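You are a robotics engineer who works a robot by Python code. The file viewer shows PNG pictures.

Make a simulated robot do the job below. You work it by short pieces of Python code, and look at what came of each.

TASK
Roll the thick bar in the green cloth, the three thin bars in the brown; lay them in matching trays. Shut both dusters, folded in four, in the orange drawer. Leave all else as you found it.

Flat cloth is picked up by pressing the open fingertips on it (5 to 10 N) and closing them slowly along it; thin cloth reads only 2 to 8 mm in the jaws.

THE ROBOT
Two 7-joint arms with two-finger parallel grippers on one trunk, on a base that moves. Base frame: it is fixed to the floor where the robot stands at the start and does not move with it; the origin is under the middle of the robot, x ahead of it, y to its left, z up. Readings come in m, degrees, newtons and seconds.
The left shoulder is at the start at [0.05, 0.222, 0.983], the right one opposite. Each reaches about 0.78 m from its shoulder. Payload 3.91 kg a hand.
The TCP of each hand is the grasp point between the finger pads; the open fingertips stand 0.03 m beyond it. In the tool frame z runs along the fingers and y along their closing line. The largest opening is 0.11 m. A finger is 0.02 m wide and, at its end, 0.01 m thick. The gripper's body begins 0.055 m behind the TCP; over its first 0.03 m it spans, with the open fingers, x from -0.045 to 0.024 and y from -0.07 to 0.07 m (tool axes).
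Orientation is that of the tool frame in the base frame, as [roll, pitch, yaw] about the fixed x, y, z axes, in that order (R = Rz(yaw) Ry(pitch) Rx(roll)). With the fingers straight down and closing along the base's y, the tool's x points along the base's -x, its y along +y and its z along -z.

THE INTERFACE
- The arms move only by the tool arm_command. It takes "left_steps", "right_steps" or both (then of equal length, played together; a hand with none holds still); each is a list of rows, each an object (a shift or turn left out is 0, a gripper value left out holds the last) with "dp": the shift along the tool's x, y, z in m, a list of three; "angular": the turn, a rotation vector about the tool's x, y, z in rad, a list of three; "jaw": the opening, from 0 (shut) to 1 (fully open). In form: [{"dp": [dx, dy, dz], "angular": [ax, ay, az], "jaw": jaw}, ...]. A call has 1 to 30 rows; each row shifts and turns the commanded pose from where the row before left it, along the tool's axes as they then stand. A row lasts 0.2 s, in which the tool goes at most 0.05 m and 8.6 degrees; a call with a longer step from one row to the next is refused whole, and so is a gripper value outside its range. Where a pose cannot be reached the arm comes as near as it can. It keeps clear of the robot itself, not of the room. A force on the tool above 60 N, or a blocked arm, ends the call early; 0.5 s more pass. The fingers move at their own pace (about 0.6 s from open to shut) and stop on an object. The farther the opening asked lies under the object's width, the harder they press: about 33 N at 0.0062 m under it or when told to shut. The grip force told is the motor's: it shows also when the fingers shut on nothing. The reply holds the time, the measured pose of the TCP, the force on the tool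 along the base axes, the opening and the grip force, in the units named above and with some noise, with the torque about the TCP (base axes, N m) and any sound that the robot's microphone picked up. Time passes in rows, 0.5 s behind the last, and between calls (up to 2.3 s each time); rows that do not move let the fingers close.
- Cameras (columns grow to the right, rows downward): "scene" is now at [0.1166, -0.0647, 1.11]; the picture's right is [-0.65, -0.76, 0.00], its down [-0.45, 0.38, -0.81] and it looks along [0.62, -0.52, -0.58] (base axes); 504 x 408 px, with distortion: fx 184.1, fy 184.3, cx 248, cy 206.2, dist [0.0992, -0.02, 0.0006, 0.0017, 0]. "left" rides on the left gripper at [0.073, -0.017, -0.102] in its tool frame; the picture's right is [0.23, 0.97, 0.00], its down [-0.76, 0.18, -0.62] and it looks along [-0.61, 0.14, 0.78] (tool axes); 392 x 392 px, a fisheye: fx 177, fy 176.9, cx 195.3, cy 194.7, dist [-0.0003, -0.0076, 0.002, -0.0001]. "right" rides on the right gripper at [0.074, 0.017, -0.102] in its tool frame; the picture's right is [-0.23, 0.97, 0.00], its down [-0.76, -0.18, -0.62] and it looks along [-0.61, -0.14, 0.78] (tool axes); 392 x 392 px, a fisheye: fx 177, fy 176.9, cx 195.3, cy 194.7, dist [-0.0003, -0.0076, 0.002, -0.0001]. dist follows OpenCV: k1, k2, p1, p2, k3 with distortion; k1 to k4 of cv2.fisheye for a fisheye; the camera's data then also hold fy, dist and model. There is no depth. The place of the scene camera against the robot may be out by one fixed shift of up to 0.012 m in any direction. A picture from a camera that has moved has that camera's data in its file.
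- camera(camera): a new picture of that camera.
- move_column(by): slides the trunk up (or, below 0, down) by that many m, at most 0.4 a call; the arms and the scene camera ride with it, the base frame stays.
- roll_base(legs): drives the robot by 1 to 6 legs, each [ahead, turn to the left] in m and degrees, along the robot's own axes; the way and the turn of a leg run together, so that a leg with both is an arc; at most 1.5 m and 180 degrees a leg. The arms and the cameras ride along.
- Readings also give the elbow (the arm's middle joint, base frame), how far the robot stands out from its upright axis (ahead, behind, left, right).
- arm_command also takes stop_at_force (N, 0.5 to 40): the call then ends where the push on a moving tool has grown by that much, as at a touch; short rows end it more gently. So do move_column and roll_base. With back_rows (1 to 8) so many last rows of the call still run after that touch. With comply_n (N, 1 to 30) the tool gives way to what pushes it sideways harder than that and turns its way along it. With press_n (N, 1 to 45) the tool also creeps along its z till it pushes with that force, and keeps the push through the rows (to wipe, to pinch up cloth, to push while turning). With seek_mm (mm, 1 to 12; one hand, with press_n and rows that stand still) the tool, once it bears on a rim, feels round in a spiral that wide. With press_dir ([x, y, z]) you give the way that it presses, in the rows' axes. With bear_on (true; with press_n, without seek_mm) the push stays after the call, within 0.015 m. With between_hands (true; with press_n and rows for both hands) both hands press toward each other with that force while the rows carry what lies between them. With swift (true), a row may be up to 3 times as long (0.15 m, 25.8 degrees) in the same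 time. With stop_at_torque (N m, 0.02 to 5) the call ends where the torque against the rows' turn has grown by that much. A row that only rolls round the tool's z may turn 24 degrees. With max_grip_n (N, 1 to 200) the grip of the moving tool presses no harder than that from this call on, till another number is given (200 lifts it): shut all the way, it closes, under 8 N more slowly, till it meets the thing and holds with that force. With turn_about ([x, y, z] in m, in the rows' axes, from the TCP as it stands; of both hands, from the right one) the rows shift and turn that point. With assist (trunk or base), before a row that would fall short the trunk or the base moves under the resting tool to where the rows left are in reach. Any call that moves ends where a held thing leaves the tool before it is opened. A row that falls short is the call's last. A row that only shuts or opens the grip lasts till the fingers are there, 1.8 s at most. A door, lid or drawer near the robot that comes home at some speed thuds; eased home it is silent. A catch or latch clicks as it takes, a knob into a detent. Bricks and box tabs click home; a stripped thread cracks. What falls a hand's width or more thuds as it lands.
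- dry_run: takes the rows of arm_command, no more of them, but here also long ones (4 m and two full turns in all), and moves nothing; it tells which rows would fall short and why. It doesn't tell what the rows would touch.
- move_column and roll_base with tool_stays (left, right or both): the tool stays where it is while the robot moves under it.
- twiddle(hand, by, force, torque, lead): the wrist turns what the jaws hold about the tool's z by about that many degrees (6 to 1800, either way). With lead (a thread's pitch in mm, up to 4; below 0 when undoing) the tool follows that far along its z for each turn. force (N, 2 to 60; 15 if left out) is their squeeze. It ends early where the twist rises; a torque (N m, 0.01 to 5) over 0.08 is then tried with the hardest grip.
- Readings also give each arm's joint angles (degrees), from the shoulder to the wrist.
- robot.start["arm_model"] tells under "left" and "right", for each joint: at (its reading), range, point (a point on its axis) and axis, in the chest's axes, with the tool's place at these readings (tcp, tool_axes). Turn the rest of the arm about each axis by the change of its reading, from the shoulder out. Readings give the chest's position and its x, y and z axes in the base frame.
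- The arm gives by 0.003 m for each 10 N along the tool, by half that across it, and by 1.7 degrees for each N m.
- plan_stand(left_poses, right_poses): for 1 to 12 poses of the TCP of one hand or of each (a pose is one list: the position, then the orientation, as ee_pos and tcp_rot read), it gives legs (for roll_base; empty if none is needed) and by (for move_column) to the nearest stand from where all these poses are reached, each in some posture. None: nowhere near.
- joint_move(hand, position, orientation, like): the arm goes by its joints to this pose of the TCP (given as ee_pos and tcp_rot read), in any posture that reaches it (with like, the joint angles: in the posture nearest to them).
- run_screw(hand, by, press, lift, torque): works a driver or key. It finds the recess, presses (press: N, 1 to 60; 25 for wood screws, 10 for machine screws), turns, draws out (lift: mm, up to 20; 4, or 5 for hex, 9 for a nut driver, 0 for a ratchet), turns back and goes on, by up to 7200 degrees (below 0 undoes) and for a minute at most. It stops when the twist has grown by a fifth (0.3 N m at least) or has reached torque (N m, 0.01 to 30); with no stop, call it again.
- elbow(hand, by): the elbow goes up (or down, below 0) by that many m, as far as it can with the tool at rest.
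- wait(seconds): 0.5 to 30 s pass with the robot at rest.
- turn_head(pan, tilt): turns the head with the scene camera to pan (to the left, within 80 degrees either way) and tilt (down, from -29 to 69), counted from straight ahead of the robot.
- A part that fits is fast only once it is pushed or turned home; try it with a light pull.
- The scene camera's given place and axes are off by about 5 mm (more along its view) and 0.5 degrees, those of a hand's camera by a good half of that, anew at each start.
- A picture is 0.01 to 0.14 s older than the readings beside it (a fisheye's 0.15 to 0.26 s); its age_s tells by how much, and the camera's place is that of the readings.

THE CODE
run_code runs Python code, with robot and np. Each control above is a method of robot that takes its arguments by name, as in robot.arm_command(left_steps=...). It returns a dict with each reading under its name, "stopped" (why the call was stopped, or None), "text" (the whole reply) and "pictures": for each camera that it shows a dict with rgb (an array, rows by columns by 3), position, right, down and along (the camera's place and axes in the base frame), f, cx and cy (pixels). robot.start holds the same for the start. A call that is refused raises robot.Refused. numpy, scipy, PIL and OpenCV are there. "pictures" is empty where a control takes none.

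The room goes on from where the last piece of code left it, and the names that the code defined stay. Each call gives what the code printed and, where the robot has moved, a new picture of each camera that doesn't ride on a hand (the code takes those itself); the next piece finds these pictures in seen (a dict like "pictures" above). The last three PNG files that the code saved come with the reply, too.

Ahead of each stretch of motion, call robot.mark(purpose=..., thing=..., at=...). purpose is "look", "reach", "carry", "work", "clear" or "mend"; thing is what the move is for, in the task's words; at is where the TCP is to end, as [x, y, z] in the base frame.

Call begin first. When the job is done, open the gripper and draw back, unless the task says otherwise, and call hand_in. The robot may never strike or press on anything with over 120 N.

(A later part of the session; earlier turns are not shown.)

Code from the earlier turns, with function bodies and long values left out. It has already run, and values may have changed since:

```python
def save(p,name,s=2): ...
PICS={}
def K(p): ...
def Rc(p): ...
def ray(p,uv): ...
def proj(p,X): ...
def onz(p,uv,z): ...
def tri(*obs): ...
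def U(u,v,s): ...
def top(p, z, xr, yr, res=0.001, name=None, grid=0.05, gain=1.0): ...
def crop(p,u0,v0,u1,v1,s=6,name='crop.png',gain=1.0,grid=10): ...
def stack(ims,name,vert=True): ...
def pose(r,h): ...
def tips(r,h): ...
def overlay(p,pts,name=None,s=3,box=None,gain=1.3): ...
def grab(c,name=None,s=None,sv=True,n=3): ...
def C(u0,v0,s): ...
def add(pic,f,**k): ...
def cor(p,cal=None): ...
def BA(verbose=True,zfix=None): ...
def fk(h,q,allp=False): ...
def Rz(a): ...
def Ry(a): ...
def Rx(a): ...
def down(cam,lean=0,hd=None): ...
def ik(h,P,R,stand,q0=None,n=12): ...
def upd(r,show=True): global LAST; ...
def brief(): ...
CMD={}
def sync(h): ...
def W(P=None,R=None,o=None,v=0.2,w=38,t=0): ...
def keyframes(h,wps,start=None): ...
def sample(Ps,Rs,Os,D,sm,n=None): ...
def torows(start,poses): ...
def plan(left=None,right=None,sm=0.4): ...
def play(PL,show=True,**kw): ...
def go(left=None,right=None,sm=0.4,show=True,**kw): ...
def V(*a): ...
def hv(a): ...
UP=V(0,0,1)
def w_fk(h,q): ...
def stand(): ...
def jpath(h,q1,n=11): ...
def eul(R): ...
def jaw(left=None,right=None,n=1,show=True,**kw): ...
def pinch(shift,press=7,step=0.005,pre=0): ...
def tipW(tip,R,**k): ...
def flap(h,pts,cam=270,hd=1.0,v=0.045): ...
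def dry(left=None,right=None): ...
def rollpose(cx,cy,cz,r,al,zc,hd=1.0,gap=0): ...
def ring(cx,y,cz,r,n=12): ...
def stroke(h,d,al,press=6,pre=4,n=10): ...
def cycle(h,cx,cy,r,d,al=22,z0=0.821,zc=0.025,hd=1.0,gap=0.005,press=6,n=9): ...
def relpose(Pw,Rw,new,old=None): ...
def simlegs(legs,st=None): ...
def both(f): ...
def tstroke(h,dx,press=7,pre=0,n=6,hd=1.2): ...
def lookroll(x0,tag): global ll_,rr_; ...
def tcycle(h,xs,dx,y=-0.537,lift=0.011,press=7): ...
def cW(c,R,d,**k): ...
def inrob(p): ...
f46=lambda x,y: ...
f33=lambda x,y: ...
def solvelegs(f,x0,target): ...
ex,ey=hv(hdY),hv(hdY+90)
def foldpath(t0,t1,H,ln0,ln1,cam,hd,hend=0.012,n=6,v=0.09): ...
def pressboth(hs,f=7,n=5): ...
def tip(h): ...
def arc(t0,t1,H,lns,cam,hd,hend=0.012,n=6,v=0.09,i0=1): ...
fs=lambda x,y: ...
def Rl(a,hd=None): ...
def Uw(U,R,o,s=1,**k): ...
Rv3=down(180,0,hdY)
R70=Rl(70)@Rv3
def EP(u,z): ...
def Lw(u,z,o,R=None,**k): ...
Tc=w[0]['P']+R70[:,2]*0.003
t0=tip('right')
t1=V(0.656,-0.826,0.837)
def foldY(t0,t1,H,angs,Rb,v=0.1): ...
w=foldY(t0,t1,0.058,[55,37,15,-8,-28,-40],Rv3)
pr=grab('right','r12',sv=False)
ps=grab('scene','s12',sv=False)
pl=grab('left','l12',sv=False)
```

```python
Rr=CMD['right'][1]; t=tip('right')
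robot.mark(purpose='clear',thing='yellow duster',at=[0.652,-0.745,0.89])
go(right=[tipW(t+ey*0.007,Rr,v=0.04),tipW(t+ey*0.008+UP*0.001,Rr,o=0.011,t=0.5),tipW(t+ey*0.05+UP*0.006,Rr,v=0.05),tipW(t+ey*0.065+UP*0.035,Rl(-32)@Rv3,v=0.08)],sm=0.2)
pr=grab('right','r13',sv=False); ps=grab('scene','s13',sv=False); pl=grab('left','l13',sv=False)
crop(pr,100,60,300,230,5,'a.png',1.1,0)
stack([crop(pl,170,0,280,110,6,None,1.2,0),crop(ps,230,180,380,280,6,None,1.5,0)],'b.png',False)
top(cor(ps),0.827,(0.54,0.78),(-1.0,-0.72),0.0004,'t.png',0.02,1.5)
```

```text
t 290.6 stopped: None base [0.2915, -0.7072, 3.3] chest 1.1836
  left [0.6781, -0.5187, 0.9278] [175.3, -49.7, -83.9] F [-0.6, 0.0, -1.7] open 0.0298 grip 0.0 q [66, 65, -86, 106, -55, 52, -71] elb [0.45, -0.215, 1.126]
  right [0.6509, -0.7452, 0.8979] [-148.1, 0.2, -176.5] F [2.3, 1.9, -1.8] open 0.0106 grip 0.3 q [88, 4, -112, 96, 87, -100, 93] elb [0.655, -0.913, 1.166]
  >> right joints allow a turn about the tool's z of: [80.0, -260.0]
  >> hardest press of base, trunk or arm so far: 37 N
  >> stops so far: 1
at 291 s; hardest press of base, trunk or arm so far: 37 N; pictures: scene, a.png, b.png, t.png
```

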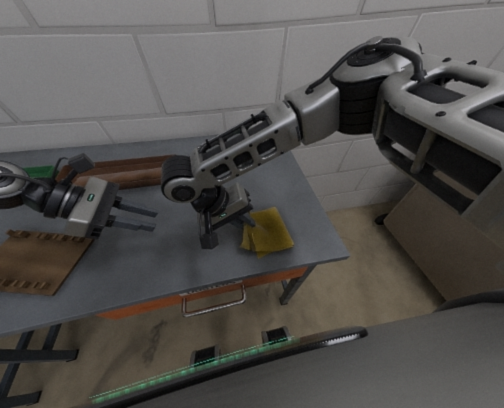

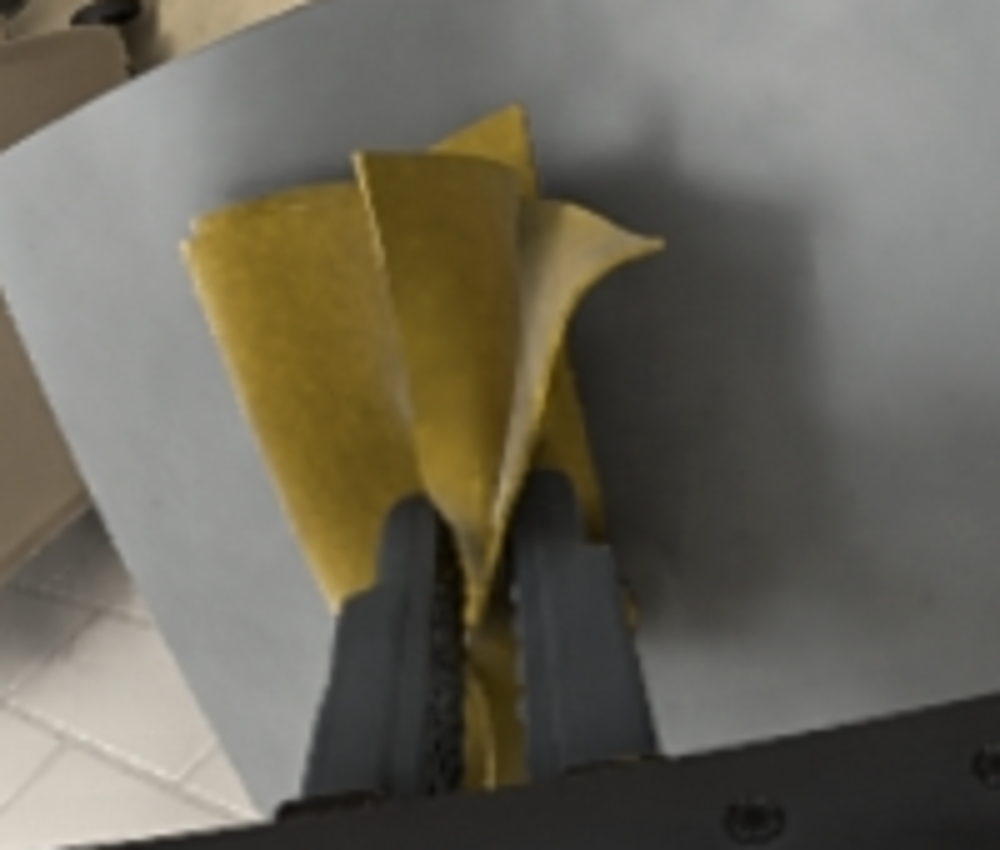

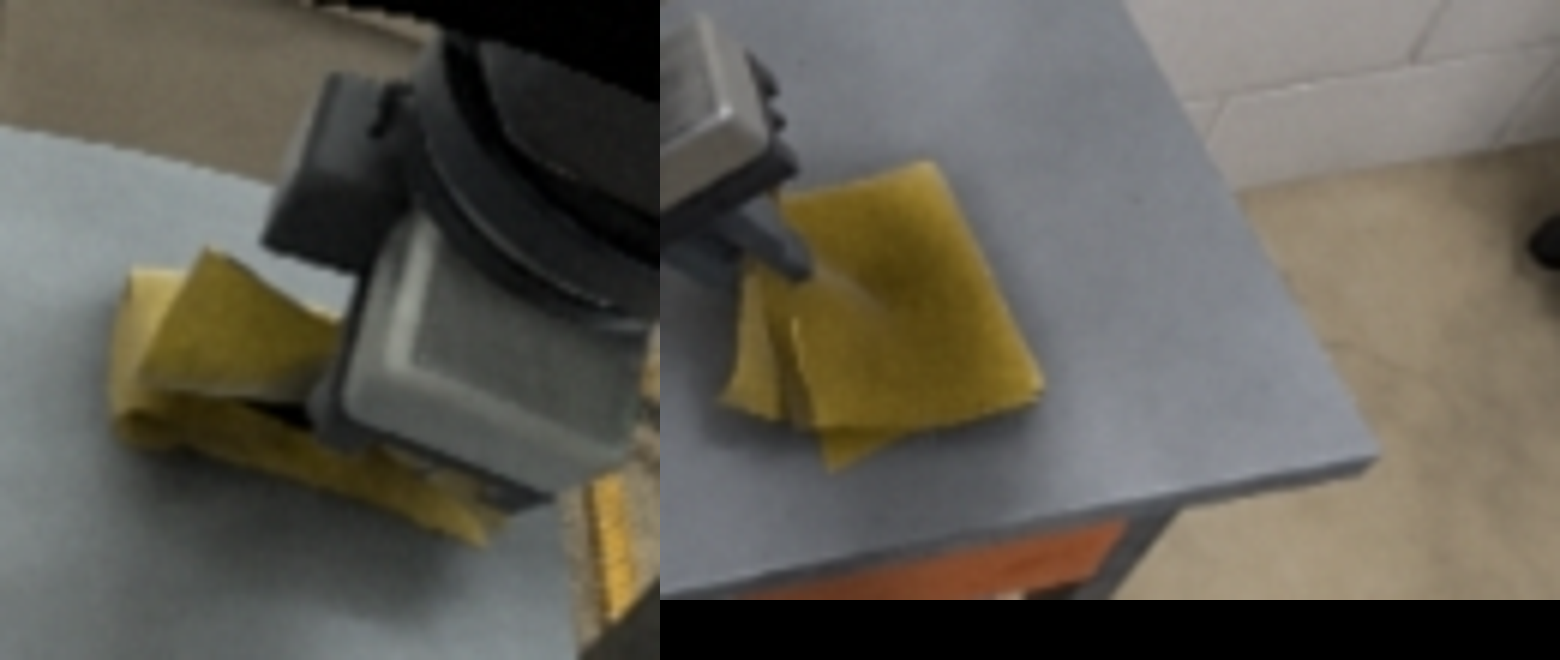

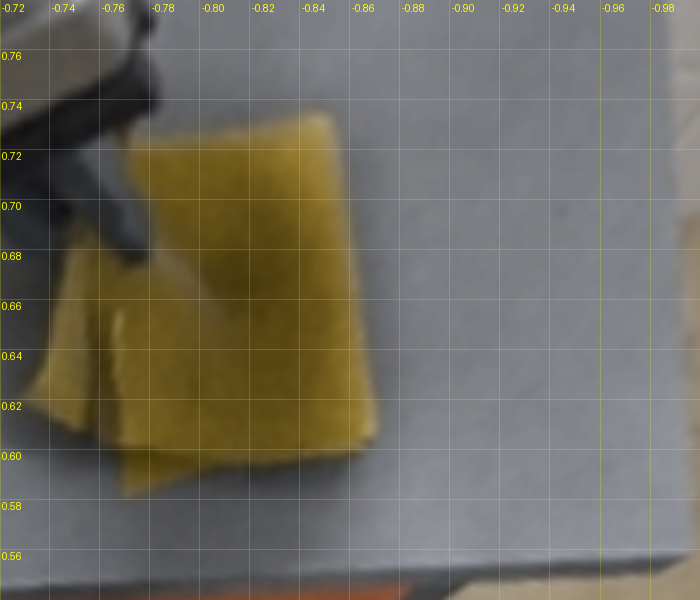

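```python
Rr=Rl(-38)@Rv3
robot.mark(purpose='mend',thing='yellow duster, bring the edges together',at=[0.654,-0.79,0.862])
go(right=[tipW(V(0.654,-0.79,0.882),Rl(-25)@Rv3,o=0.003,v=0.07),tipW(V(0.657,-0.826,0.872),Rl(-22)@Rv3,v=0.07),tipW(V(0.656,-0.818,0.848),Rl(-32)@Rv3,v=0.06),tipW(V(0.655,-0.808,0.841),Rr,v=0.05)],sm=0.3)
pr=grab('right','r14',sv=False); ps=grab('scene','s14',sv=False); pl=grab('left','l14',sv=False)
crop(pr,100,60,300,230,5,'a.png',1.1,0)
stack([crop(pl,170,0,280,110,6,None,1.2,0),crop(ps,230,180,380,280,6,None,1.5,0)],'b.png',False)
stack([top(cor(ps),0.827,(0.54,0.78),(-1.0,-0.72),0.0004,None,0.02,1.5),top(cor(pr),0.825,(0.54,0.78),(-1.0,-0.72),0.0004,None,0.02,1.2)],'t.png',False)
```

```text
t 293.1 stopped: None base [0.2915, -0.7072, 3.3] chest 1.1829
  left [0.6781, -0.5187, 0.9278] [175.3, -49.7, -83.9] F [-0.5, 0.3, 0.5] open 0.0298 grip 0.0 q [66, 65, -86, 106, -55, 52, -71] elb [0.45, -0.215, 1.126]
  right [0.6536, -0.7896, 0.8651] [-141.9, -0.1, -176.8] F [1.7, 0.3, -0.1] open 0.0036 grip 5.1 q [85, 7, -117, 96, 83, -101, 92] elb [0.654, -0.928, 1.148]
  >> right joints allow a turn about the tool's z of: [80.0, -260.0]
  >> hardest press of base, trunk or arm so far: 37 N
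  >> stops so far: 1
at 293 s; hardest press of base, trunk or arm so far: 37 N; pictures: scene, a.png, b.png, t.png
```

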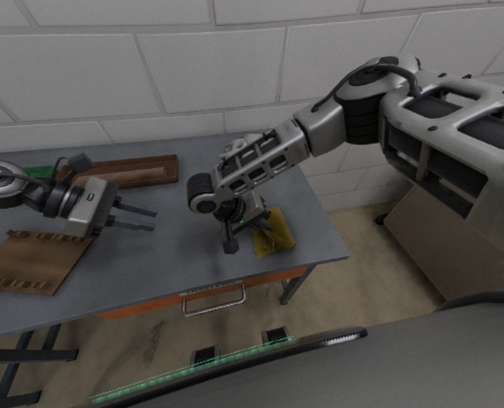

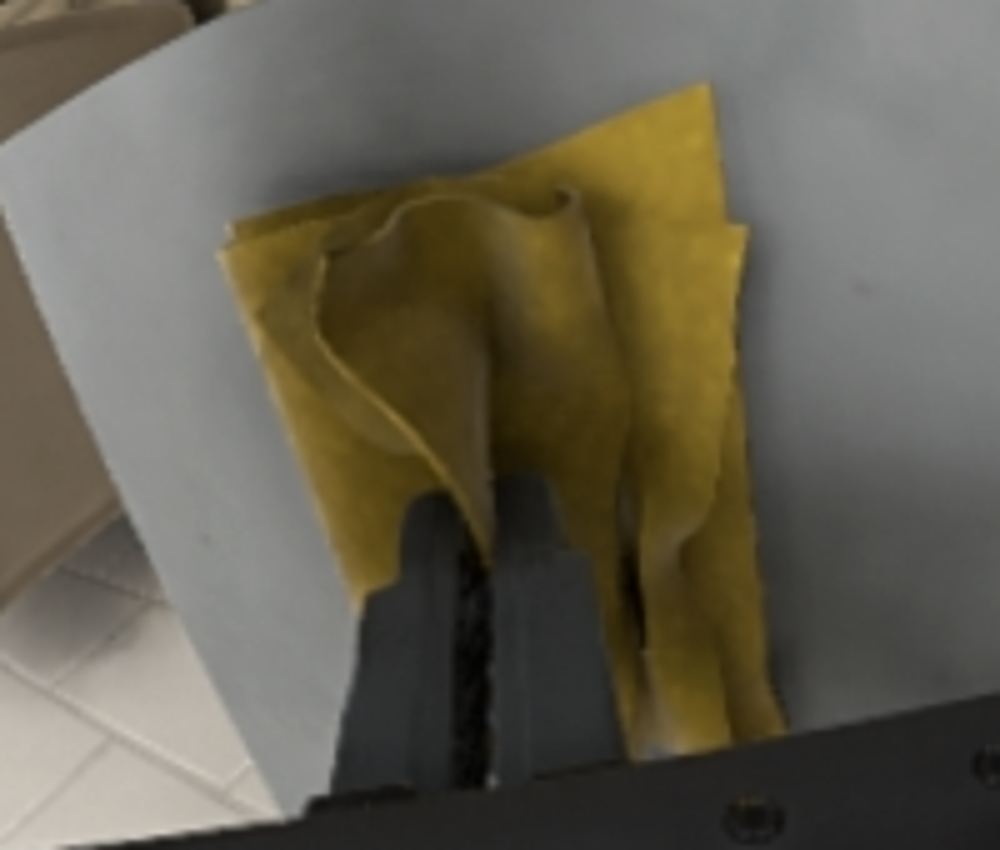

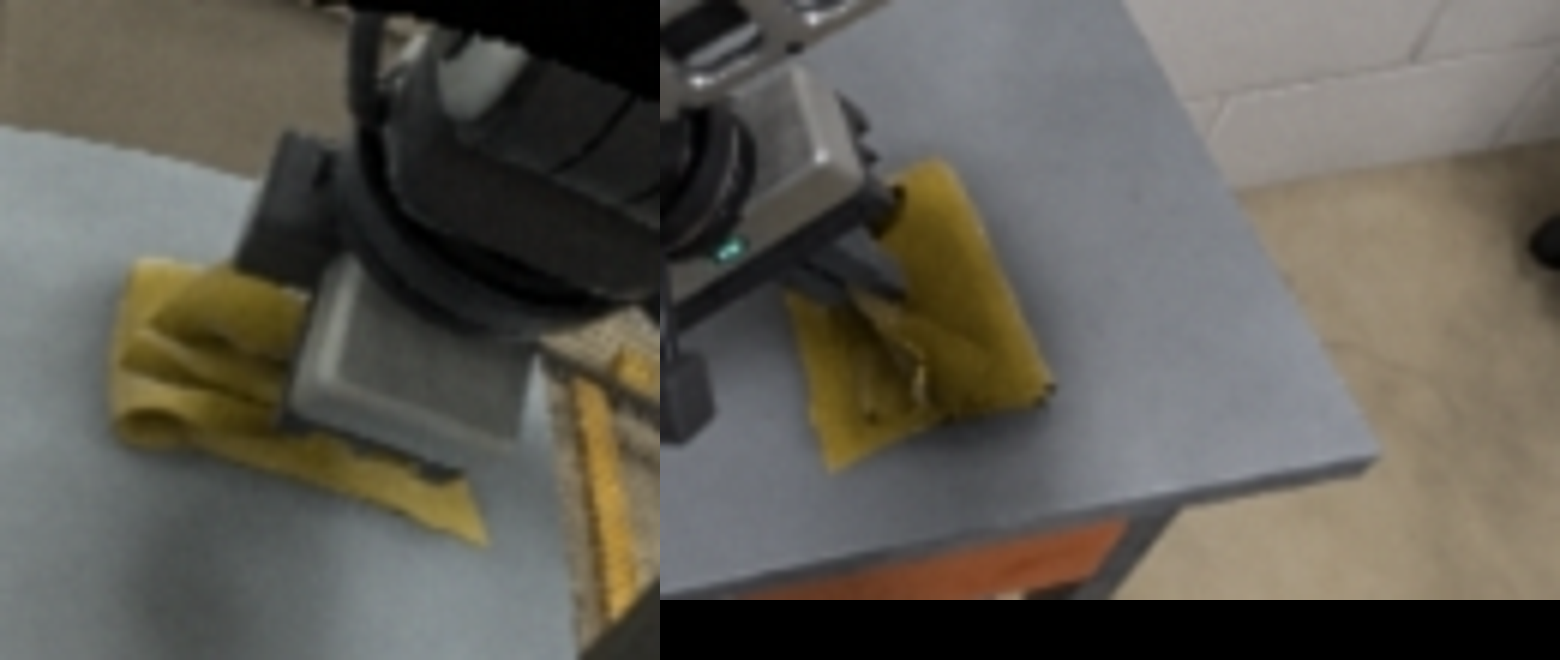

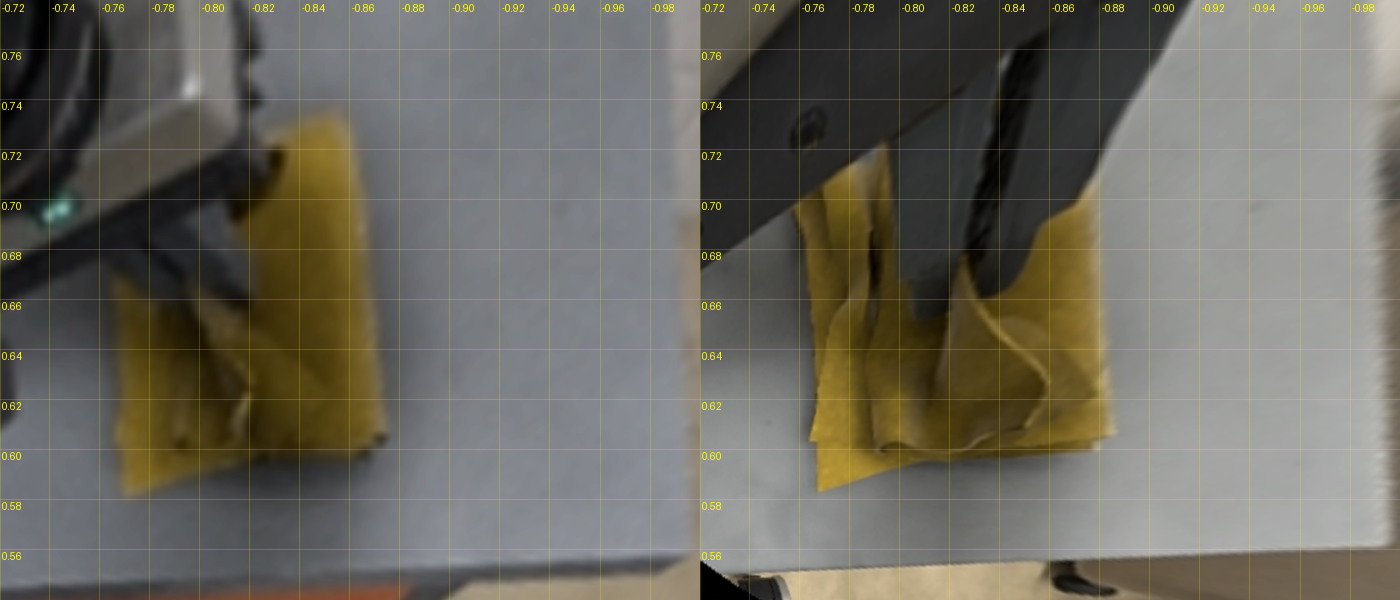

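```python
w=[tipW(V(0.655,-0.810,0.85),Rl(-36)@Rv3,o=0.0,t=0.5),tipW(V(0.657,-0.822,0.895),Rl(-25)@Rv3,v=0.09),tipW(V(0.660,-0.862,0.928),Rl(-8)@Rv3,v=0.09),tipW(V(0.665,-0.908,0.910),Rl(6)@Rv3,v=0.09),tipW(V(0.669,-0.943,0.876),Rl(15)@Rv3,v=0.08)]
go(right=w,sm=0.3)
pr=grab('right','r15',sv=False); ps=grab('scene','s15',sv=False); pl=grab('left','l15',sv=False)
crop(pr,100,60,300,230,5,'a.png',1.1,0)
stack([crop(pl,170,0,280,110,6,None,1.2,0),crop(ps,230,180,380,280,6,None,1.5,0)],'b.png',False)
stack([top(cor(ps),0.822,(0.54,0.78),(-1.0,-0.72),0.0004,None,0.02,1.5),top(cor(pr),0.822,(0.54,0.78),(-1.0,-0.72),0.0004,None,0.02,1.2)],'t.png',False)
```

```text
t 296.9 stopped: None base [0.2915, -0.7072, 3.3] chest 1.1838
  left [0.6781, -0.5188, 0.9277] [175.3, -49.7, -83.9] F [-0.3, -0.5, -1.5] open 0.0298 grip 0.0 q [66, 65, -86, 106, -55, 52, -71] elb [0.45, -0.215, 1.126]
  right [0.6686, -0.9513, 0.9043] [164.9, 0.1, -176.7] F [3.4, -1.1, -1.0] open 0.0036 grip 4.7 q [86, 73, -105, 118, 91, -63, 42] elb [0.479, -1.199, 1.172]
  >> right joints allow a turn about the tool's z of: [130.0, -210.0]
  >> hardest press of base, trunk or arm so far: 37 N
  >> stops so far: 1
at 297 s; hardest press of base, trunk or arm so far: 37 N; pictures: scene, a.png, b.png, t.png
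```

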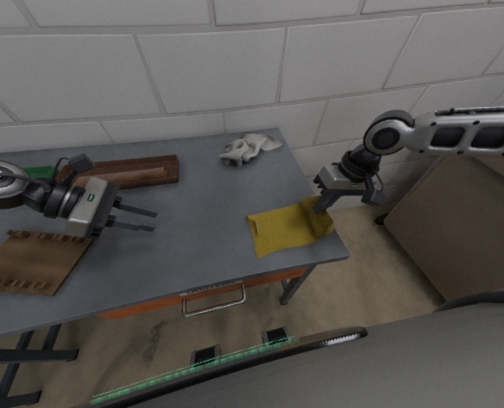

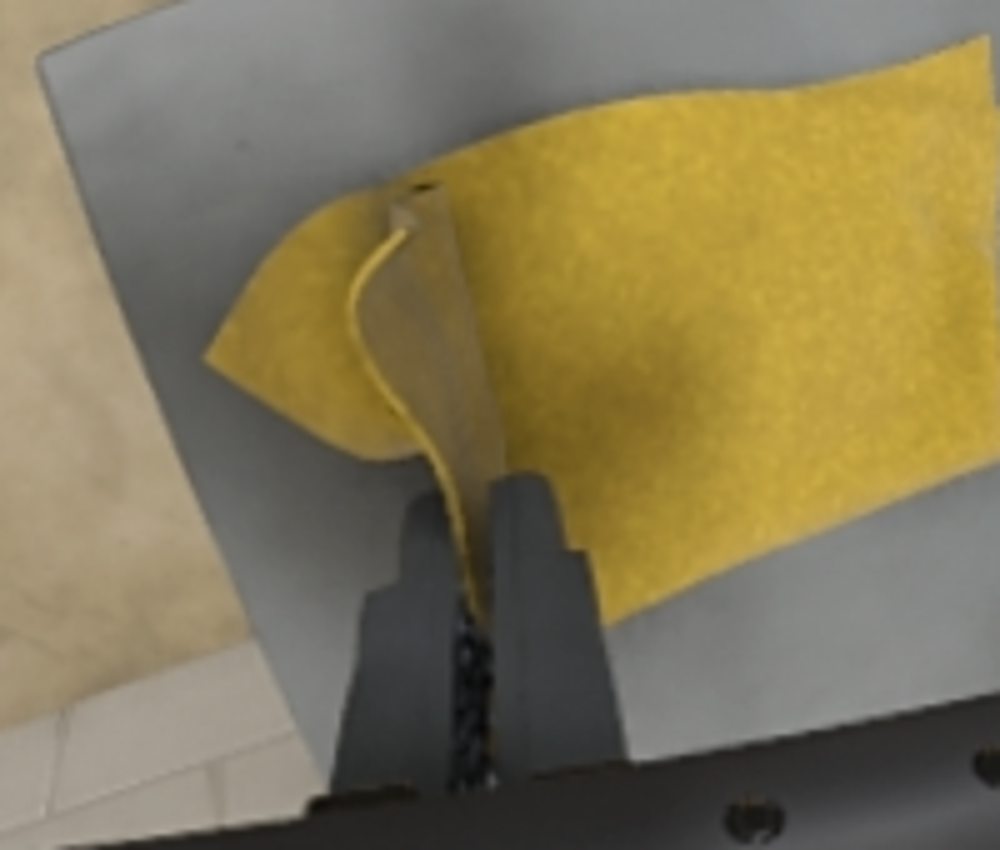

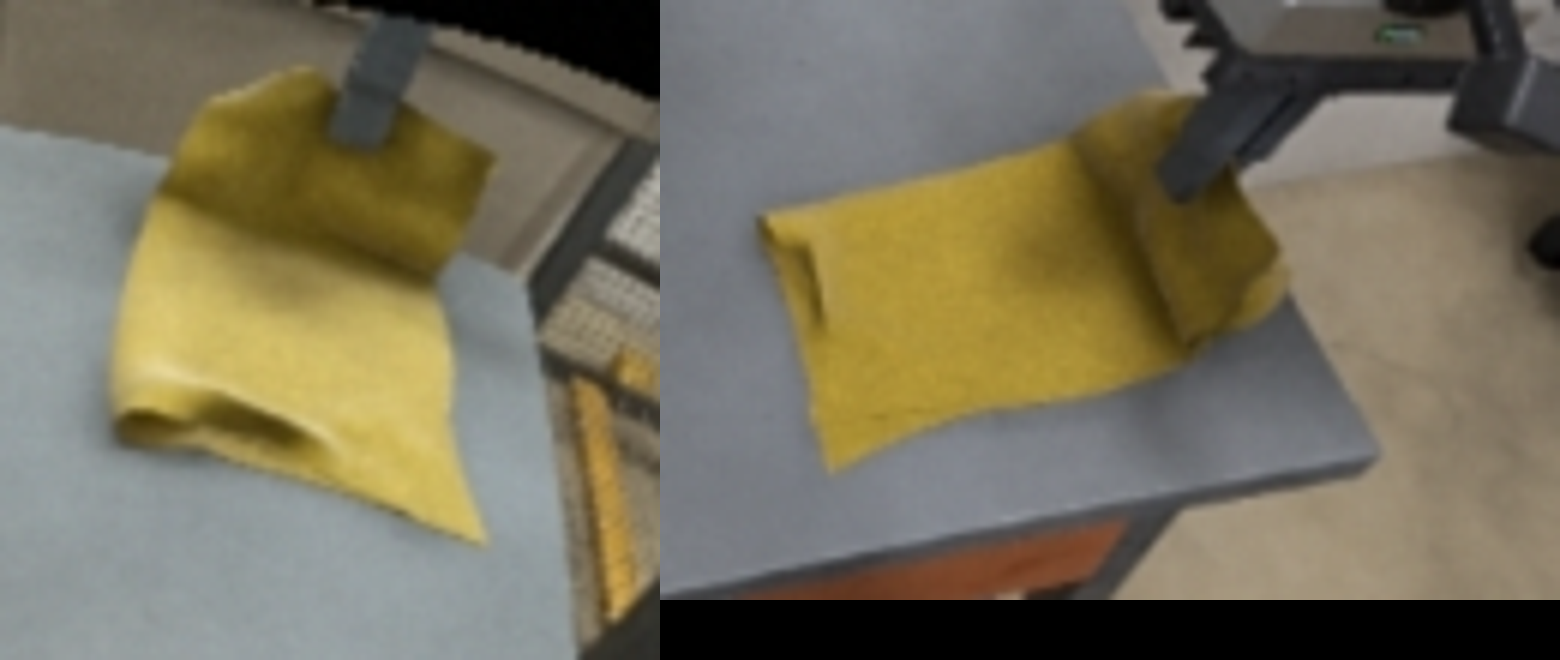

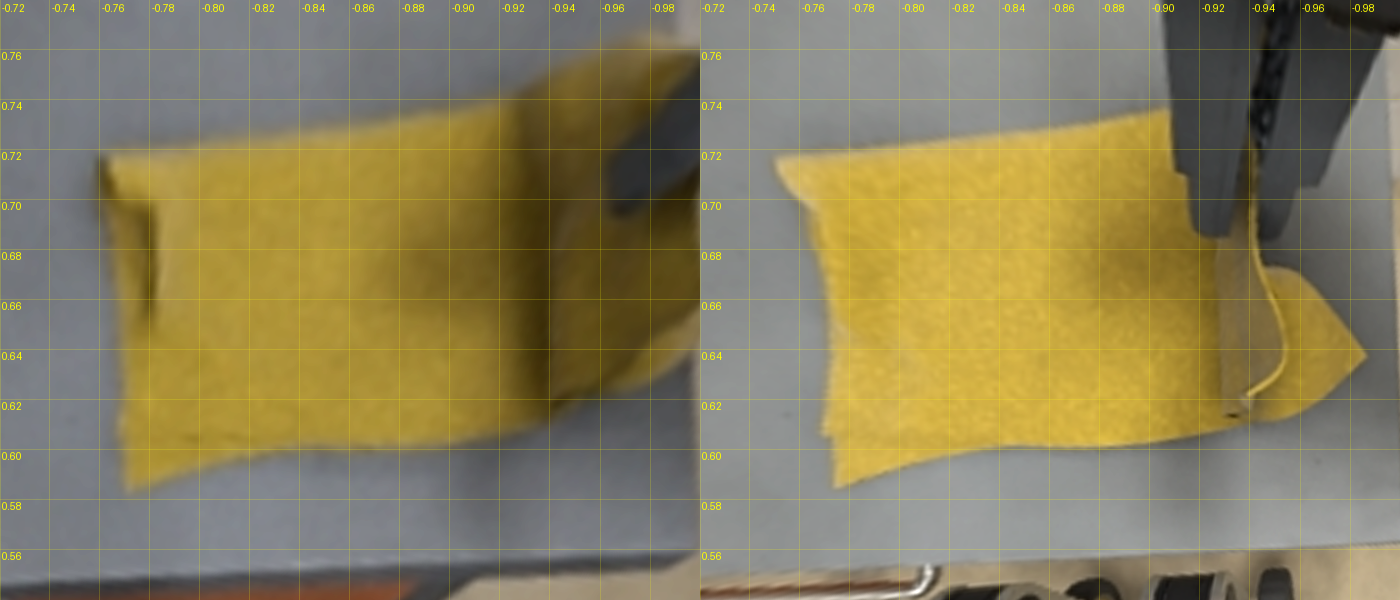

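```python
Rr=Rl(-38)@Rv3
robot.mark(purpose='work',thing='yellow duster, second fold',at=[0.653,-0.782,0.865])
w=[tipW(V(0.666,-0.918,0.897),Rl(5)@Rv3,v=0.09),tipW(V(0.662,-0.882,0.910),Rl(-8)@Rv3,v=0.09),tipW(V(0.658,-0.843,0.901),Rl(-21)@Rv3,v=0.09),tipW(V(0.655,-0.814,0.872),Rl(-32)@Rv3,v=0.08),tipW(V(0.654,-0.801,0.842),Rr,v=0.06)]
go(right=w,sm=0.3,show=False)
pr0=grab('right','r16',sv=False)
t=tip('right'); sL=1 if Rr[2,1]<0 else -1   # lower (left) finger
go(right=[Uw(t+ey*0.004+UP*0.002,Rr,0.036,sL,t=0.8)],sm=0.2)
pr=grab('right','r17',sv=False); ps=grab('scene','s17',sv=False); pl=grab('left','l17',sv=False)
stack([crop(pr0,100,60,300,230,4,None,1.1,0),crop(pr,100,60,300,230,4,None,1.1,0)],'a.png',False)
stack([crop(pl,170,0,280,110,6,None,1.2,0),crop(ps,230,180,380,280,6,None,1.5,0)],'b.png',False)
stack([top(cor(ps),0.827,(0.54,0.78),(-1.0,-0.72),0.0004,None,0.02,1.5),top(cor(pr),0.825,(0.54,0.78),(-1.0,-0.72),0.0004,None,0.02,1.2)],'t.png',False)
```

```text
t 301.5 stopped: None base [0.2915, -0.7072, 3.3] chest 1.1835
  left [0.6781, -0.5188, 0.9277] [175.3, -49.7, -83.9] F [-1.1, 1.1, -0.9] open 0.0298 grip 0.1 q [66, 65, -86, 106, -55, 52, -71] elb [0.45, -0.215, 1.126]
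  right [0.6531, -0.7928, 0.8783] [-142.0, 0.1, -176.7] F [2.2, 1.9, -0.6] open 0.0355 grip 0.0 q [86, 9, -115, 98, 83, -103, 93] elb [0.654, -0.936, 1.153]
  >> right joints allow a turn about the tool's z of: [80.0, -260.0]
  >> hardest press of base, trunk or arm so far: 37 N
  >> stops so far: 1
at 301 s; hardest press of base, trunk or arm so far: 37 N; pictures: scene, a.png, b.png, t.png
```

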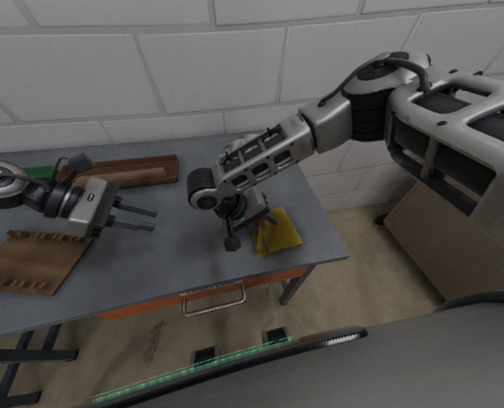

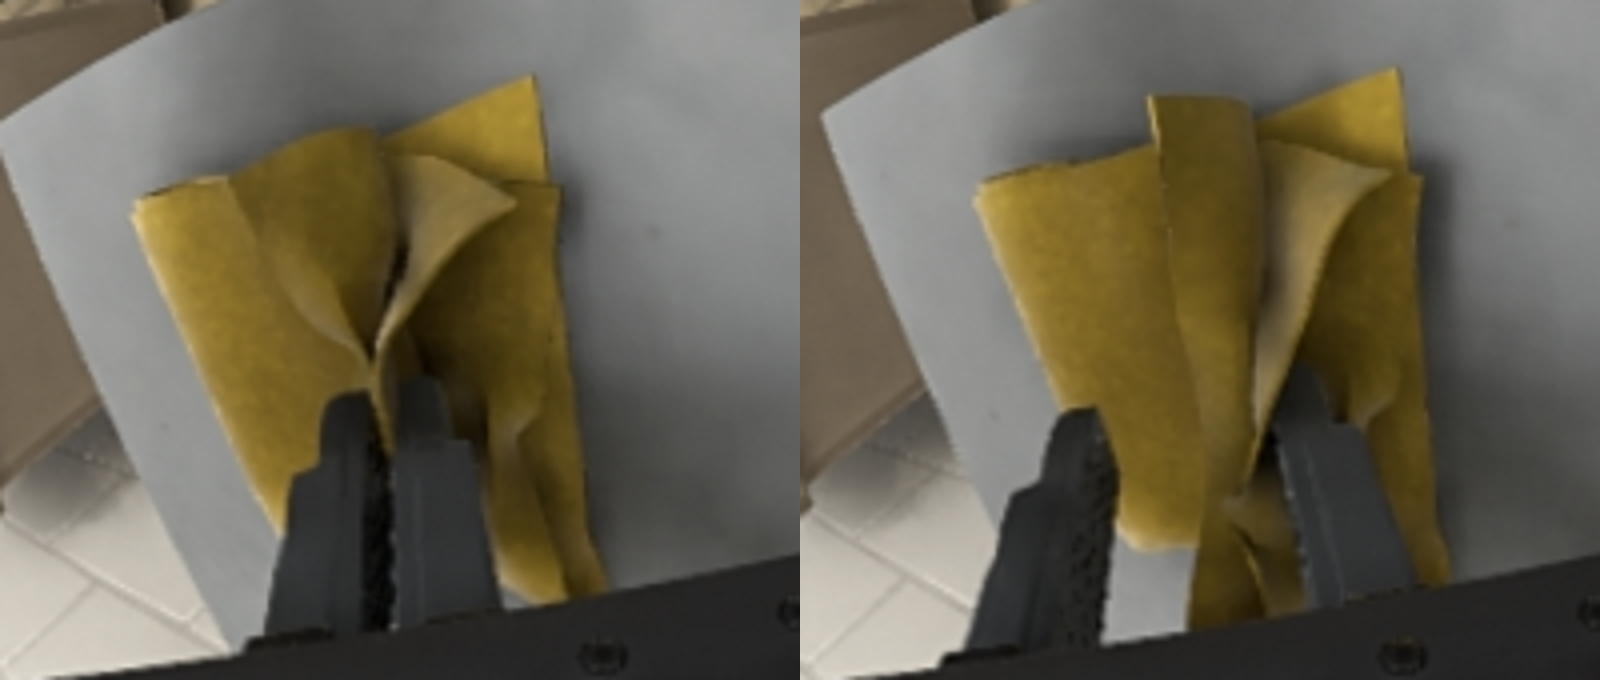

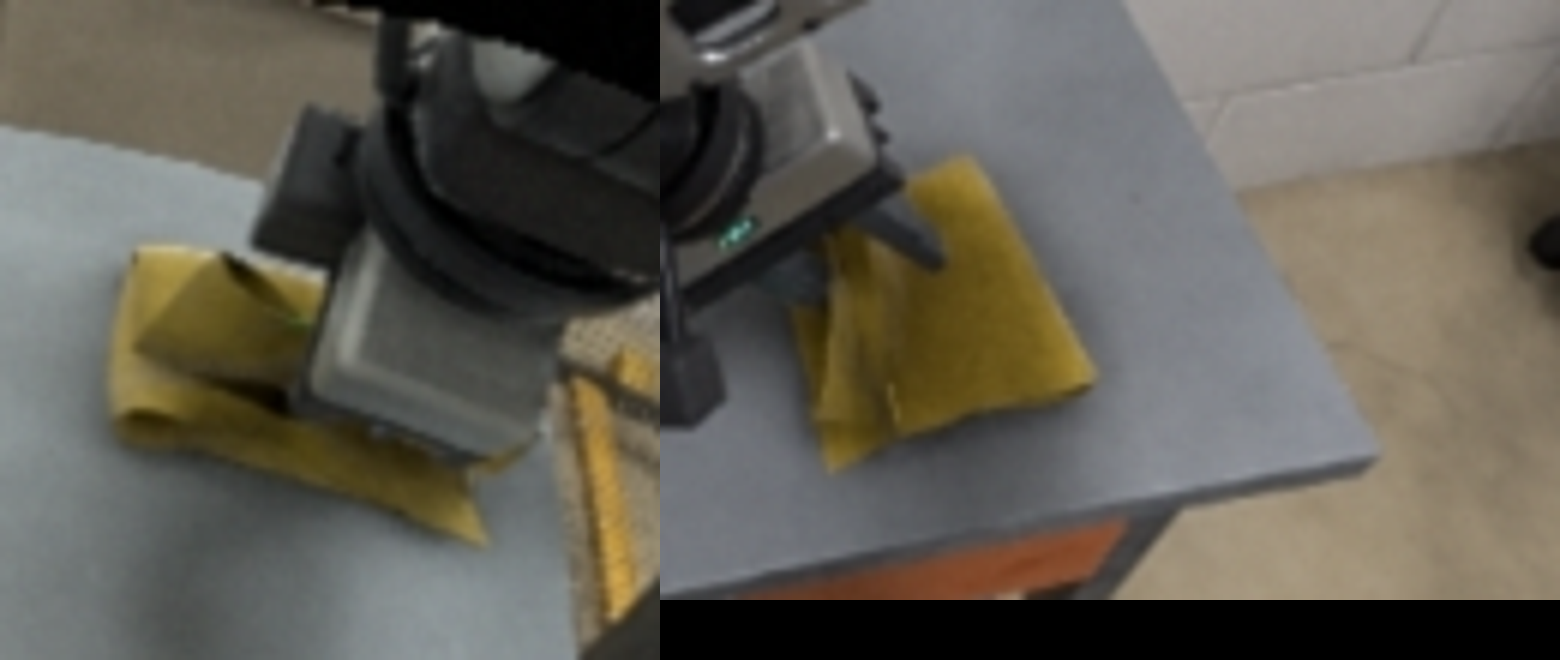

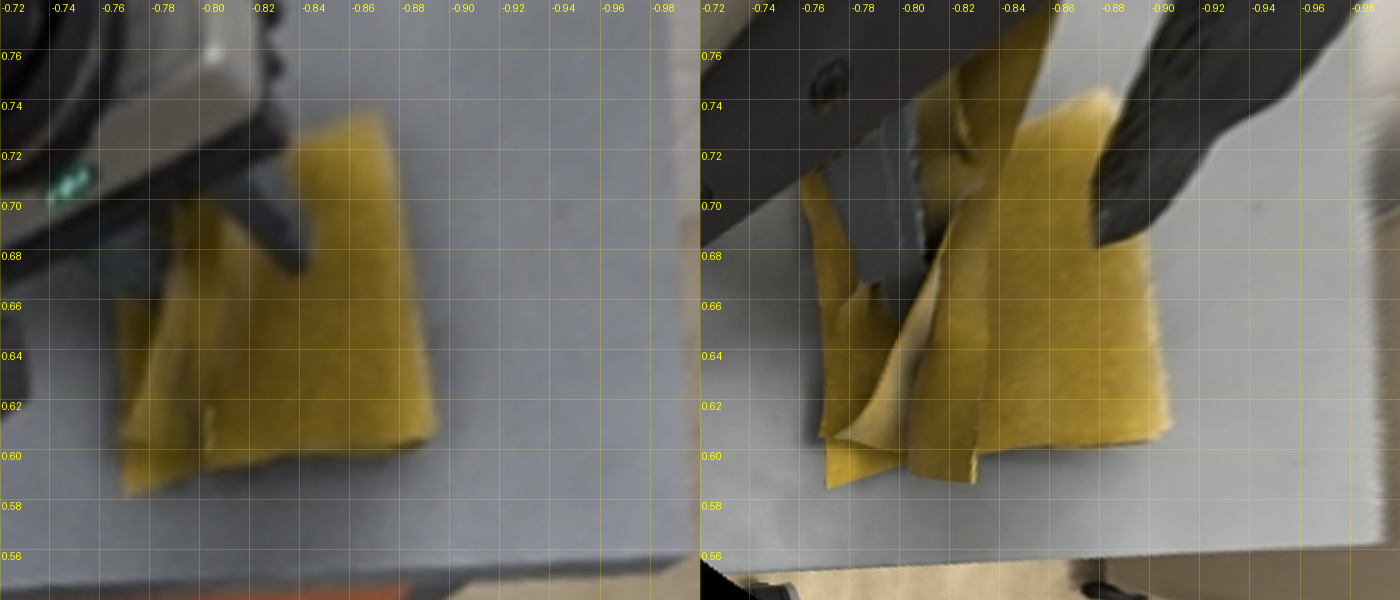

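```python
robot.mark(purpose='clear',thing='yellow duster',at=[0.65,-0.735,0.895])
P=CMD['right'][0]
go(right=[W(P+ey*0.03+UP*0.001,Rr,v=0.06),W(P+ey*0.06+UP*0.012,Rl(-30)@Rv3,v=0.07)],sm=0.3)
pr=grab('right','r18',sv=False); ps=grab('scene','s18',sv=False); pl=grab('left','l18',sv=False)
crop(pr,100,60,300,230,5,'a.png',1.1,0)
stack([crop(pl,170,0,280,110,6,None,1.2,0),crop(ps,230,180,380,280,6,None,1.5,0)],'b.png',False)
stack([top(cor(ps),0.827,(0.54,0.78),(-1.0,-0.72),0.0004,None,0.02,1.5),top(cor(pr),0.825,(0.54,0.78),(-1.0,-0.72),0.0004,None,0.02,1.2)],'t.png',False)
```

```text
t 303.2 stopped: None base [0.2915, -0.7072, 3.3] chest 1.1853
  left [0.6781, -0.5187, 0.9277] [175.3, -49.7, -83.9] F [-0.4, -0.4, -0.5] open 0.0298 grip 0.0 q [66, 65, -86, 105, -55, 51, -71] elb [0.45, -0.215, 1.127]
  right [0.6497, -0.7329, 0.8911] [-149.9, 0.1, -176.7] F [1.5, 0.1, -0.6] open 0.0355 grip 0.0 q [88, 2, -112, 95, 87, -98, 93] elb [0.654, -0.904, 1.166]
  >> right joints allow a turn about the tool's z of: [80.0, -260.0]
  >> hardest press of base, trunk or arm so far: 37 N
  >> stops so far: 1
at 303 s; hardest press of base, trunk or arm so far: 37 N; pictures: scene, a.png, b.png, t.png
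```

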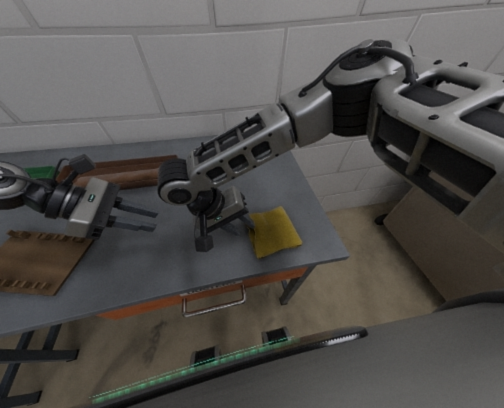

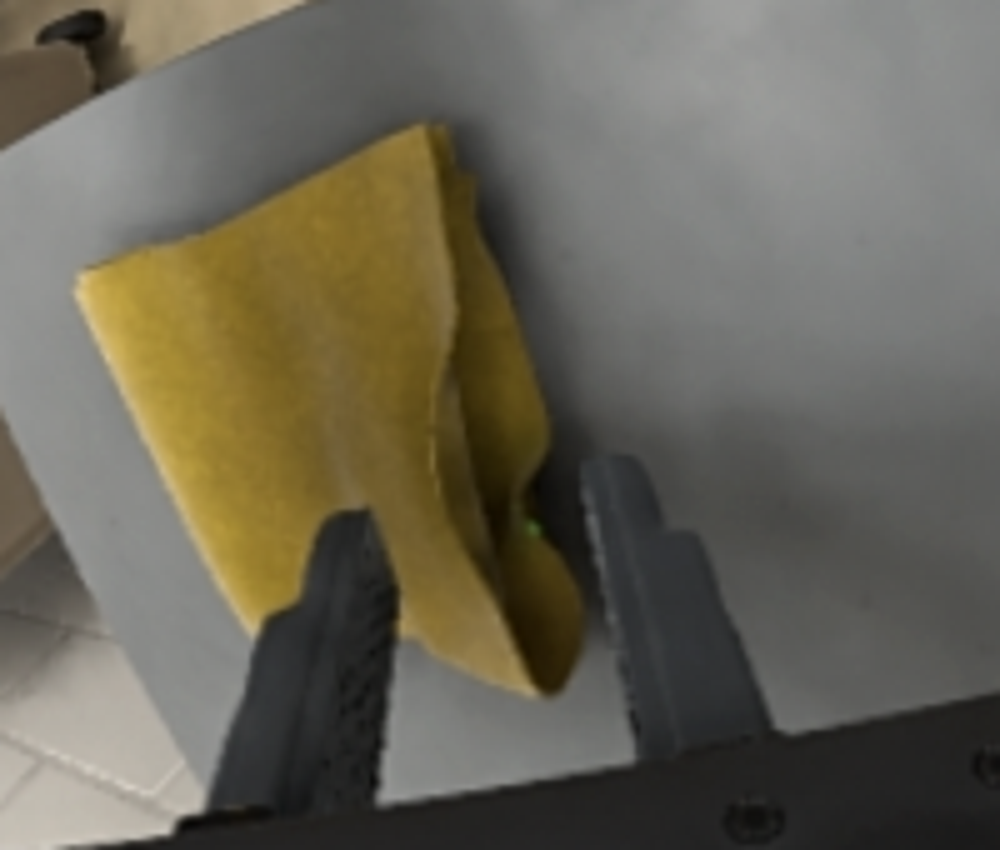

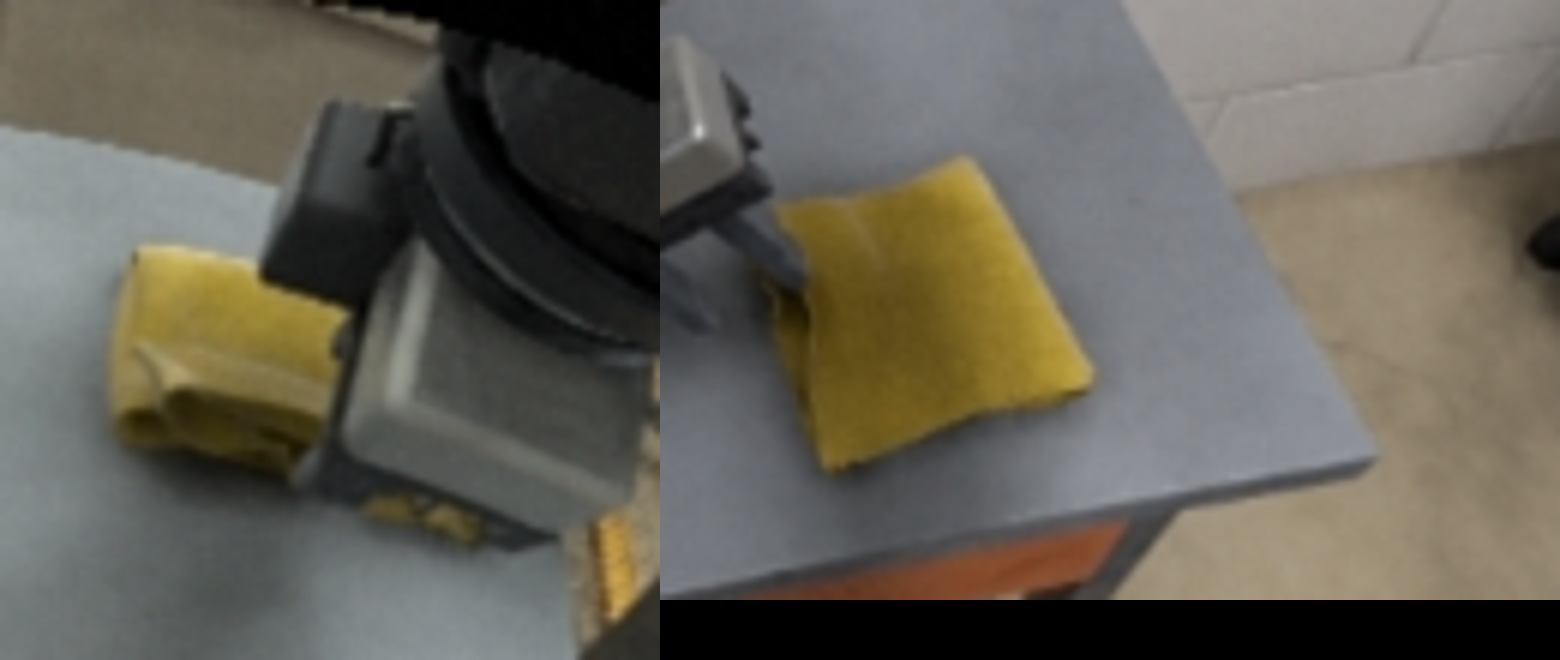

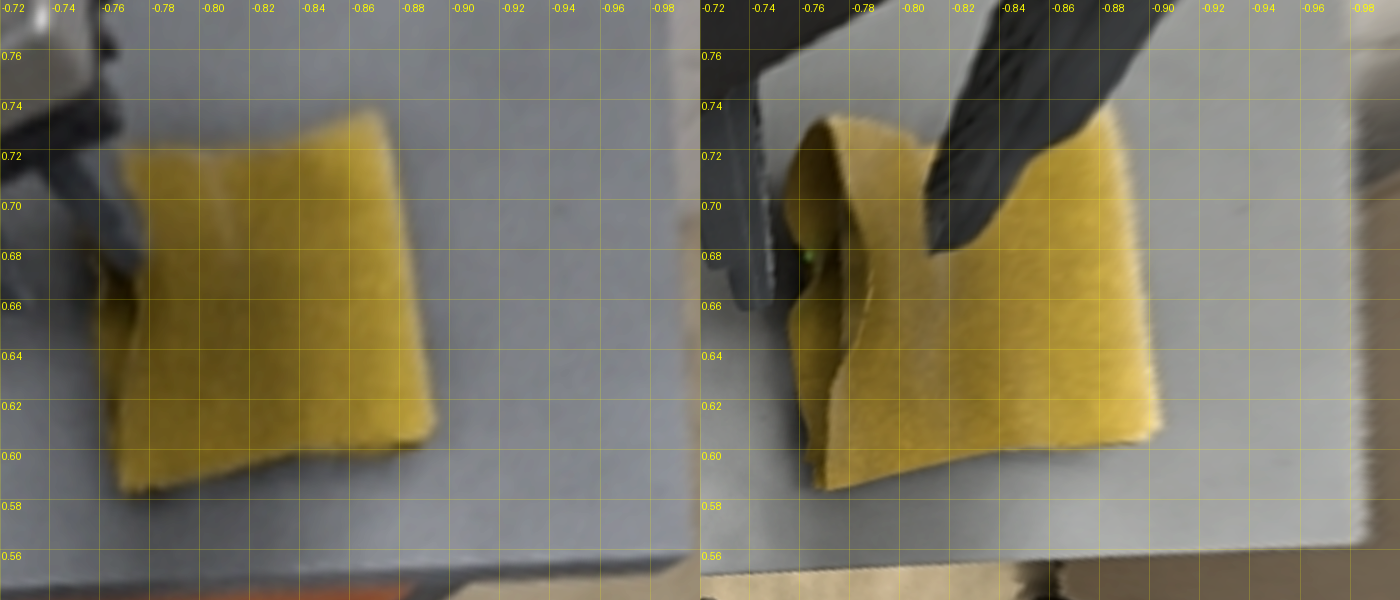

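```python
ps=grab('scene','s19',sv=False,n=8)
crop(ps,205,120,300,180,14,'a.png',1.3,10)
Wc=V(1.0,-0.8,0.84)
for k,p in PICS.items():
    try:
        uv=proj(cor(p),Wc)[0]; d=np.linalg.norm(p['position']-Wc)
        h,w_=p['rgb'].shape[:2]
        ok=0<uv[0]<w_ and 0<uv[1]<h and (p['cam']=='scene' or np.hypot(uv[0]-195,uv[1]-195)<185)
        if ok and d<0.75: print(k,p['cam'],uv.round(),round(d,2),p['position'].round(2),p['state']['time'])
    except Exception as e: pass
```

```text
s0 scene [246. 151.] 0.74 [ 0.42 -0.72  1.28] 255.8
s3 scene [246. 151.] 0.74 [ 0.42 -0.72  1.28] 261.7
r5 right [268. 244.] 0.5 [ 0.6  -1.07  0.95] 268.4
r6 right [287. 241.] 0.5 [ 0.61 -1.11  0.9 ] 272.4
r7 right [278. 244.] 0.5 [ 0.61 -1.09  0.93] 274.9
r8 right [259. 226.] 0.53 [ 0.61 -1.16  0.87] 277.3
r9 right [249. 233.] 0.51 [ 0.61 -1.13  0.89] 280.3
r10 right [247. 235.] 0.51 [ 0.61 -1.12  0.9 ] 282.8
s10 scene [246. 151.] 0.74 [ 0.42 -0.72  1.28] 282.8
r11 right [255. 262.] 0.47 [ 0.59 -0.93  1.03] 285.4
s11 scene [246. 151.] 0.74 [ 0.42 -0.72  1.28] 285.4
r12 right [231. 297.] 0.44 [ 0.58 -0.73  0.93] 288.0
r13 right [214. 275.] 0.46 [ 0.57 -0.68  0.98] 290.6
r14 right [226. 293.] 0.44 [ 0.58 -0.72  0.94] 293.1
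r17 right [230. 288.] 0.45 [ 0.58 -0.72  0.95] 301.5
r18 right [208. 276.] 0.47 [ 0.57 -0.67  0.97] 303.2
l33 left [130.  22.] 0.67 [ 0.75 -0.21  1.03] 133.9
l34 left [130.  22.] 0.67 [ 0.75 -0.21  1.03] 137.0
l35 left [130.  22.] 0.67 [ 0.75 -0.21  1.03] 139.0
l36 left [130.  22.] 0.67 [ 0.75 -0.21  1.03] 145.6
l37 left [130.  22.] 0.67 [ 0.75 -0.21  1.03] 154.2
l38 left [130.  22.] 0.67 [ 0.75 -0.21  1.03] 162.6
l45 left [169.  17.] 0.63 [ 0.87 -0.21  1.03] 184.9
r49 right [189.  69.] 0.23 [ 0.94 -0.79  1.06] 207.9
s51 scene [245. 151.] 0.74 [ 0.42 -0.72  1.28] 233.2
r52 right [112. 264.] 0.3 [ 0.83 -1.01  0.96] 236.9
r53 right [106. 264.] 0.3 [ 0.82 -1.01  0.95] 239.5
r54 right [106. 264.] 0.3 [ 0.82 -1.01  0.95] 239.8
r55 right [107. 258.] 0.31 [ 0.81 -1.01  0.97] 242.2
r56 right [ 87. 202.] 0.51 [ 0.55 -1.02  0.94] 246.3
s56 scene [246. 151.] 0.74 [ 0.42 -0.72  1.28] 246.3
r57 right [ 80. 206.] 0.51 [ 0.55 -1.03  0.94] 247.8
s58 scene [246. 151.] 0.74 [ 0.42 -0.72  1.28] 251.8
s5 scene [246. 151.] 0.74 [ 0.42 -0.72  1.28] 268.4
s6 scene [246. 151.] 0.74 [ 0.42 -0.72  1.28] 272.4
s7 scene [246. 151.] 0.74 [ 0.42 -0.72  1.28] 274.9
s8 scene [246. 151.] 0.74 [ 0.42 -0.72  1.28] 277.3
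s9 scene [246. 151.] 0.74 [ 0.42 -0.72  1.28] 280.3
s12 scene [246. 151.] 0.74 [ 0.42 -0.72  1.28] 288.0
s13 scene [246. 151.] 0.74 [ 0.42 -0.72  1.28] 290.6
s14 scene [246. 151.] 0.74 [ 0.42 -0.72  1.28] 293.1
r15 right [269. 262.] 0.47 [ 0.6  -0.97  1.01] 296.9
s15 scene [246. 151.] 0.74 [ 0.42 -0.72  1.28] 296.9
r16 right [224. 291.] 0.45 [ 0.57 -0.71  0.94] 300.2
s17 scene [246. 151.] 0.74 [ 0.42 -0.72  1.28] 301.5
s18 scene [246. 151.] 0.74 [ 0.42 -0.72  1.29] 303.2
s19 scene [246. 151.] 0.74 [ 0.42 -0.72  1.29] 303.2
at 303 s; hardest press of base, trunk or arm so far: 37 N; pictures: a.png
```

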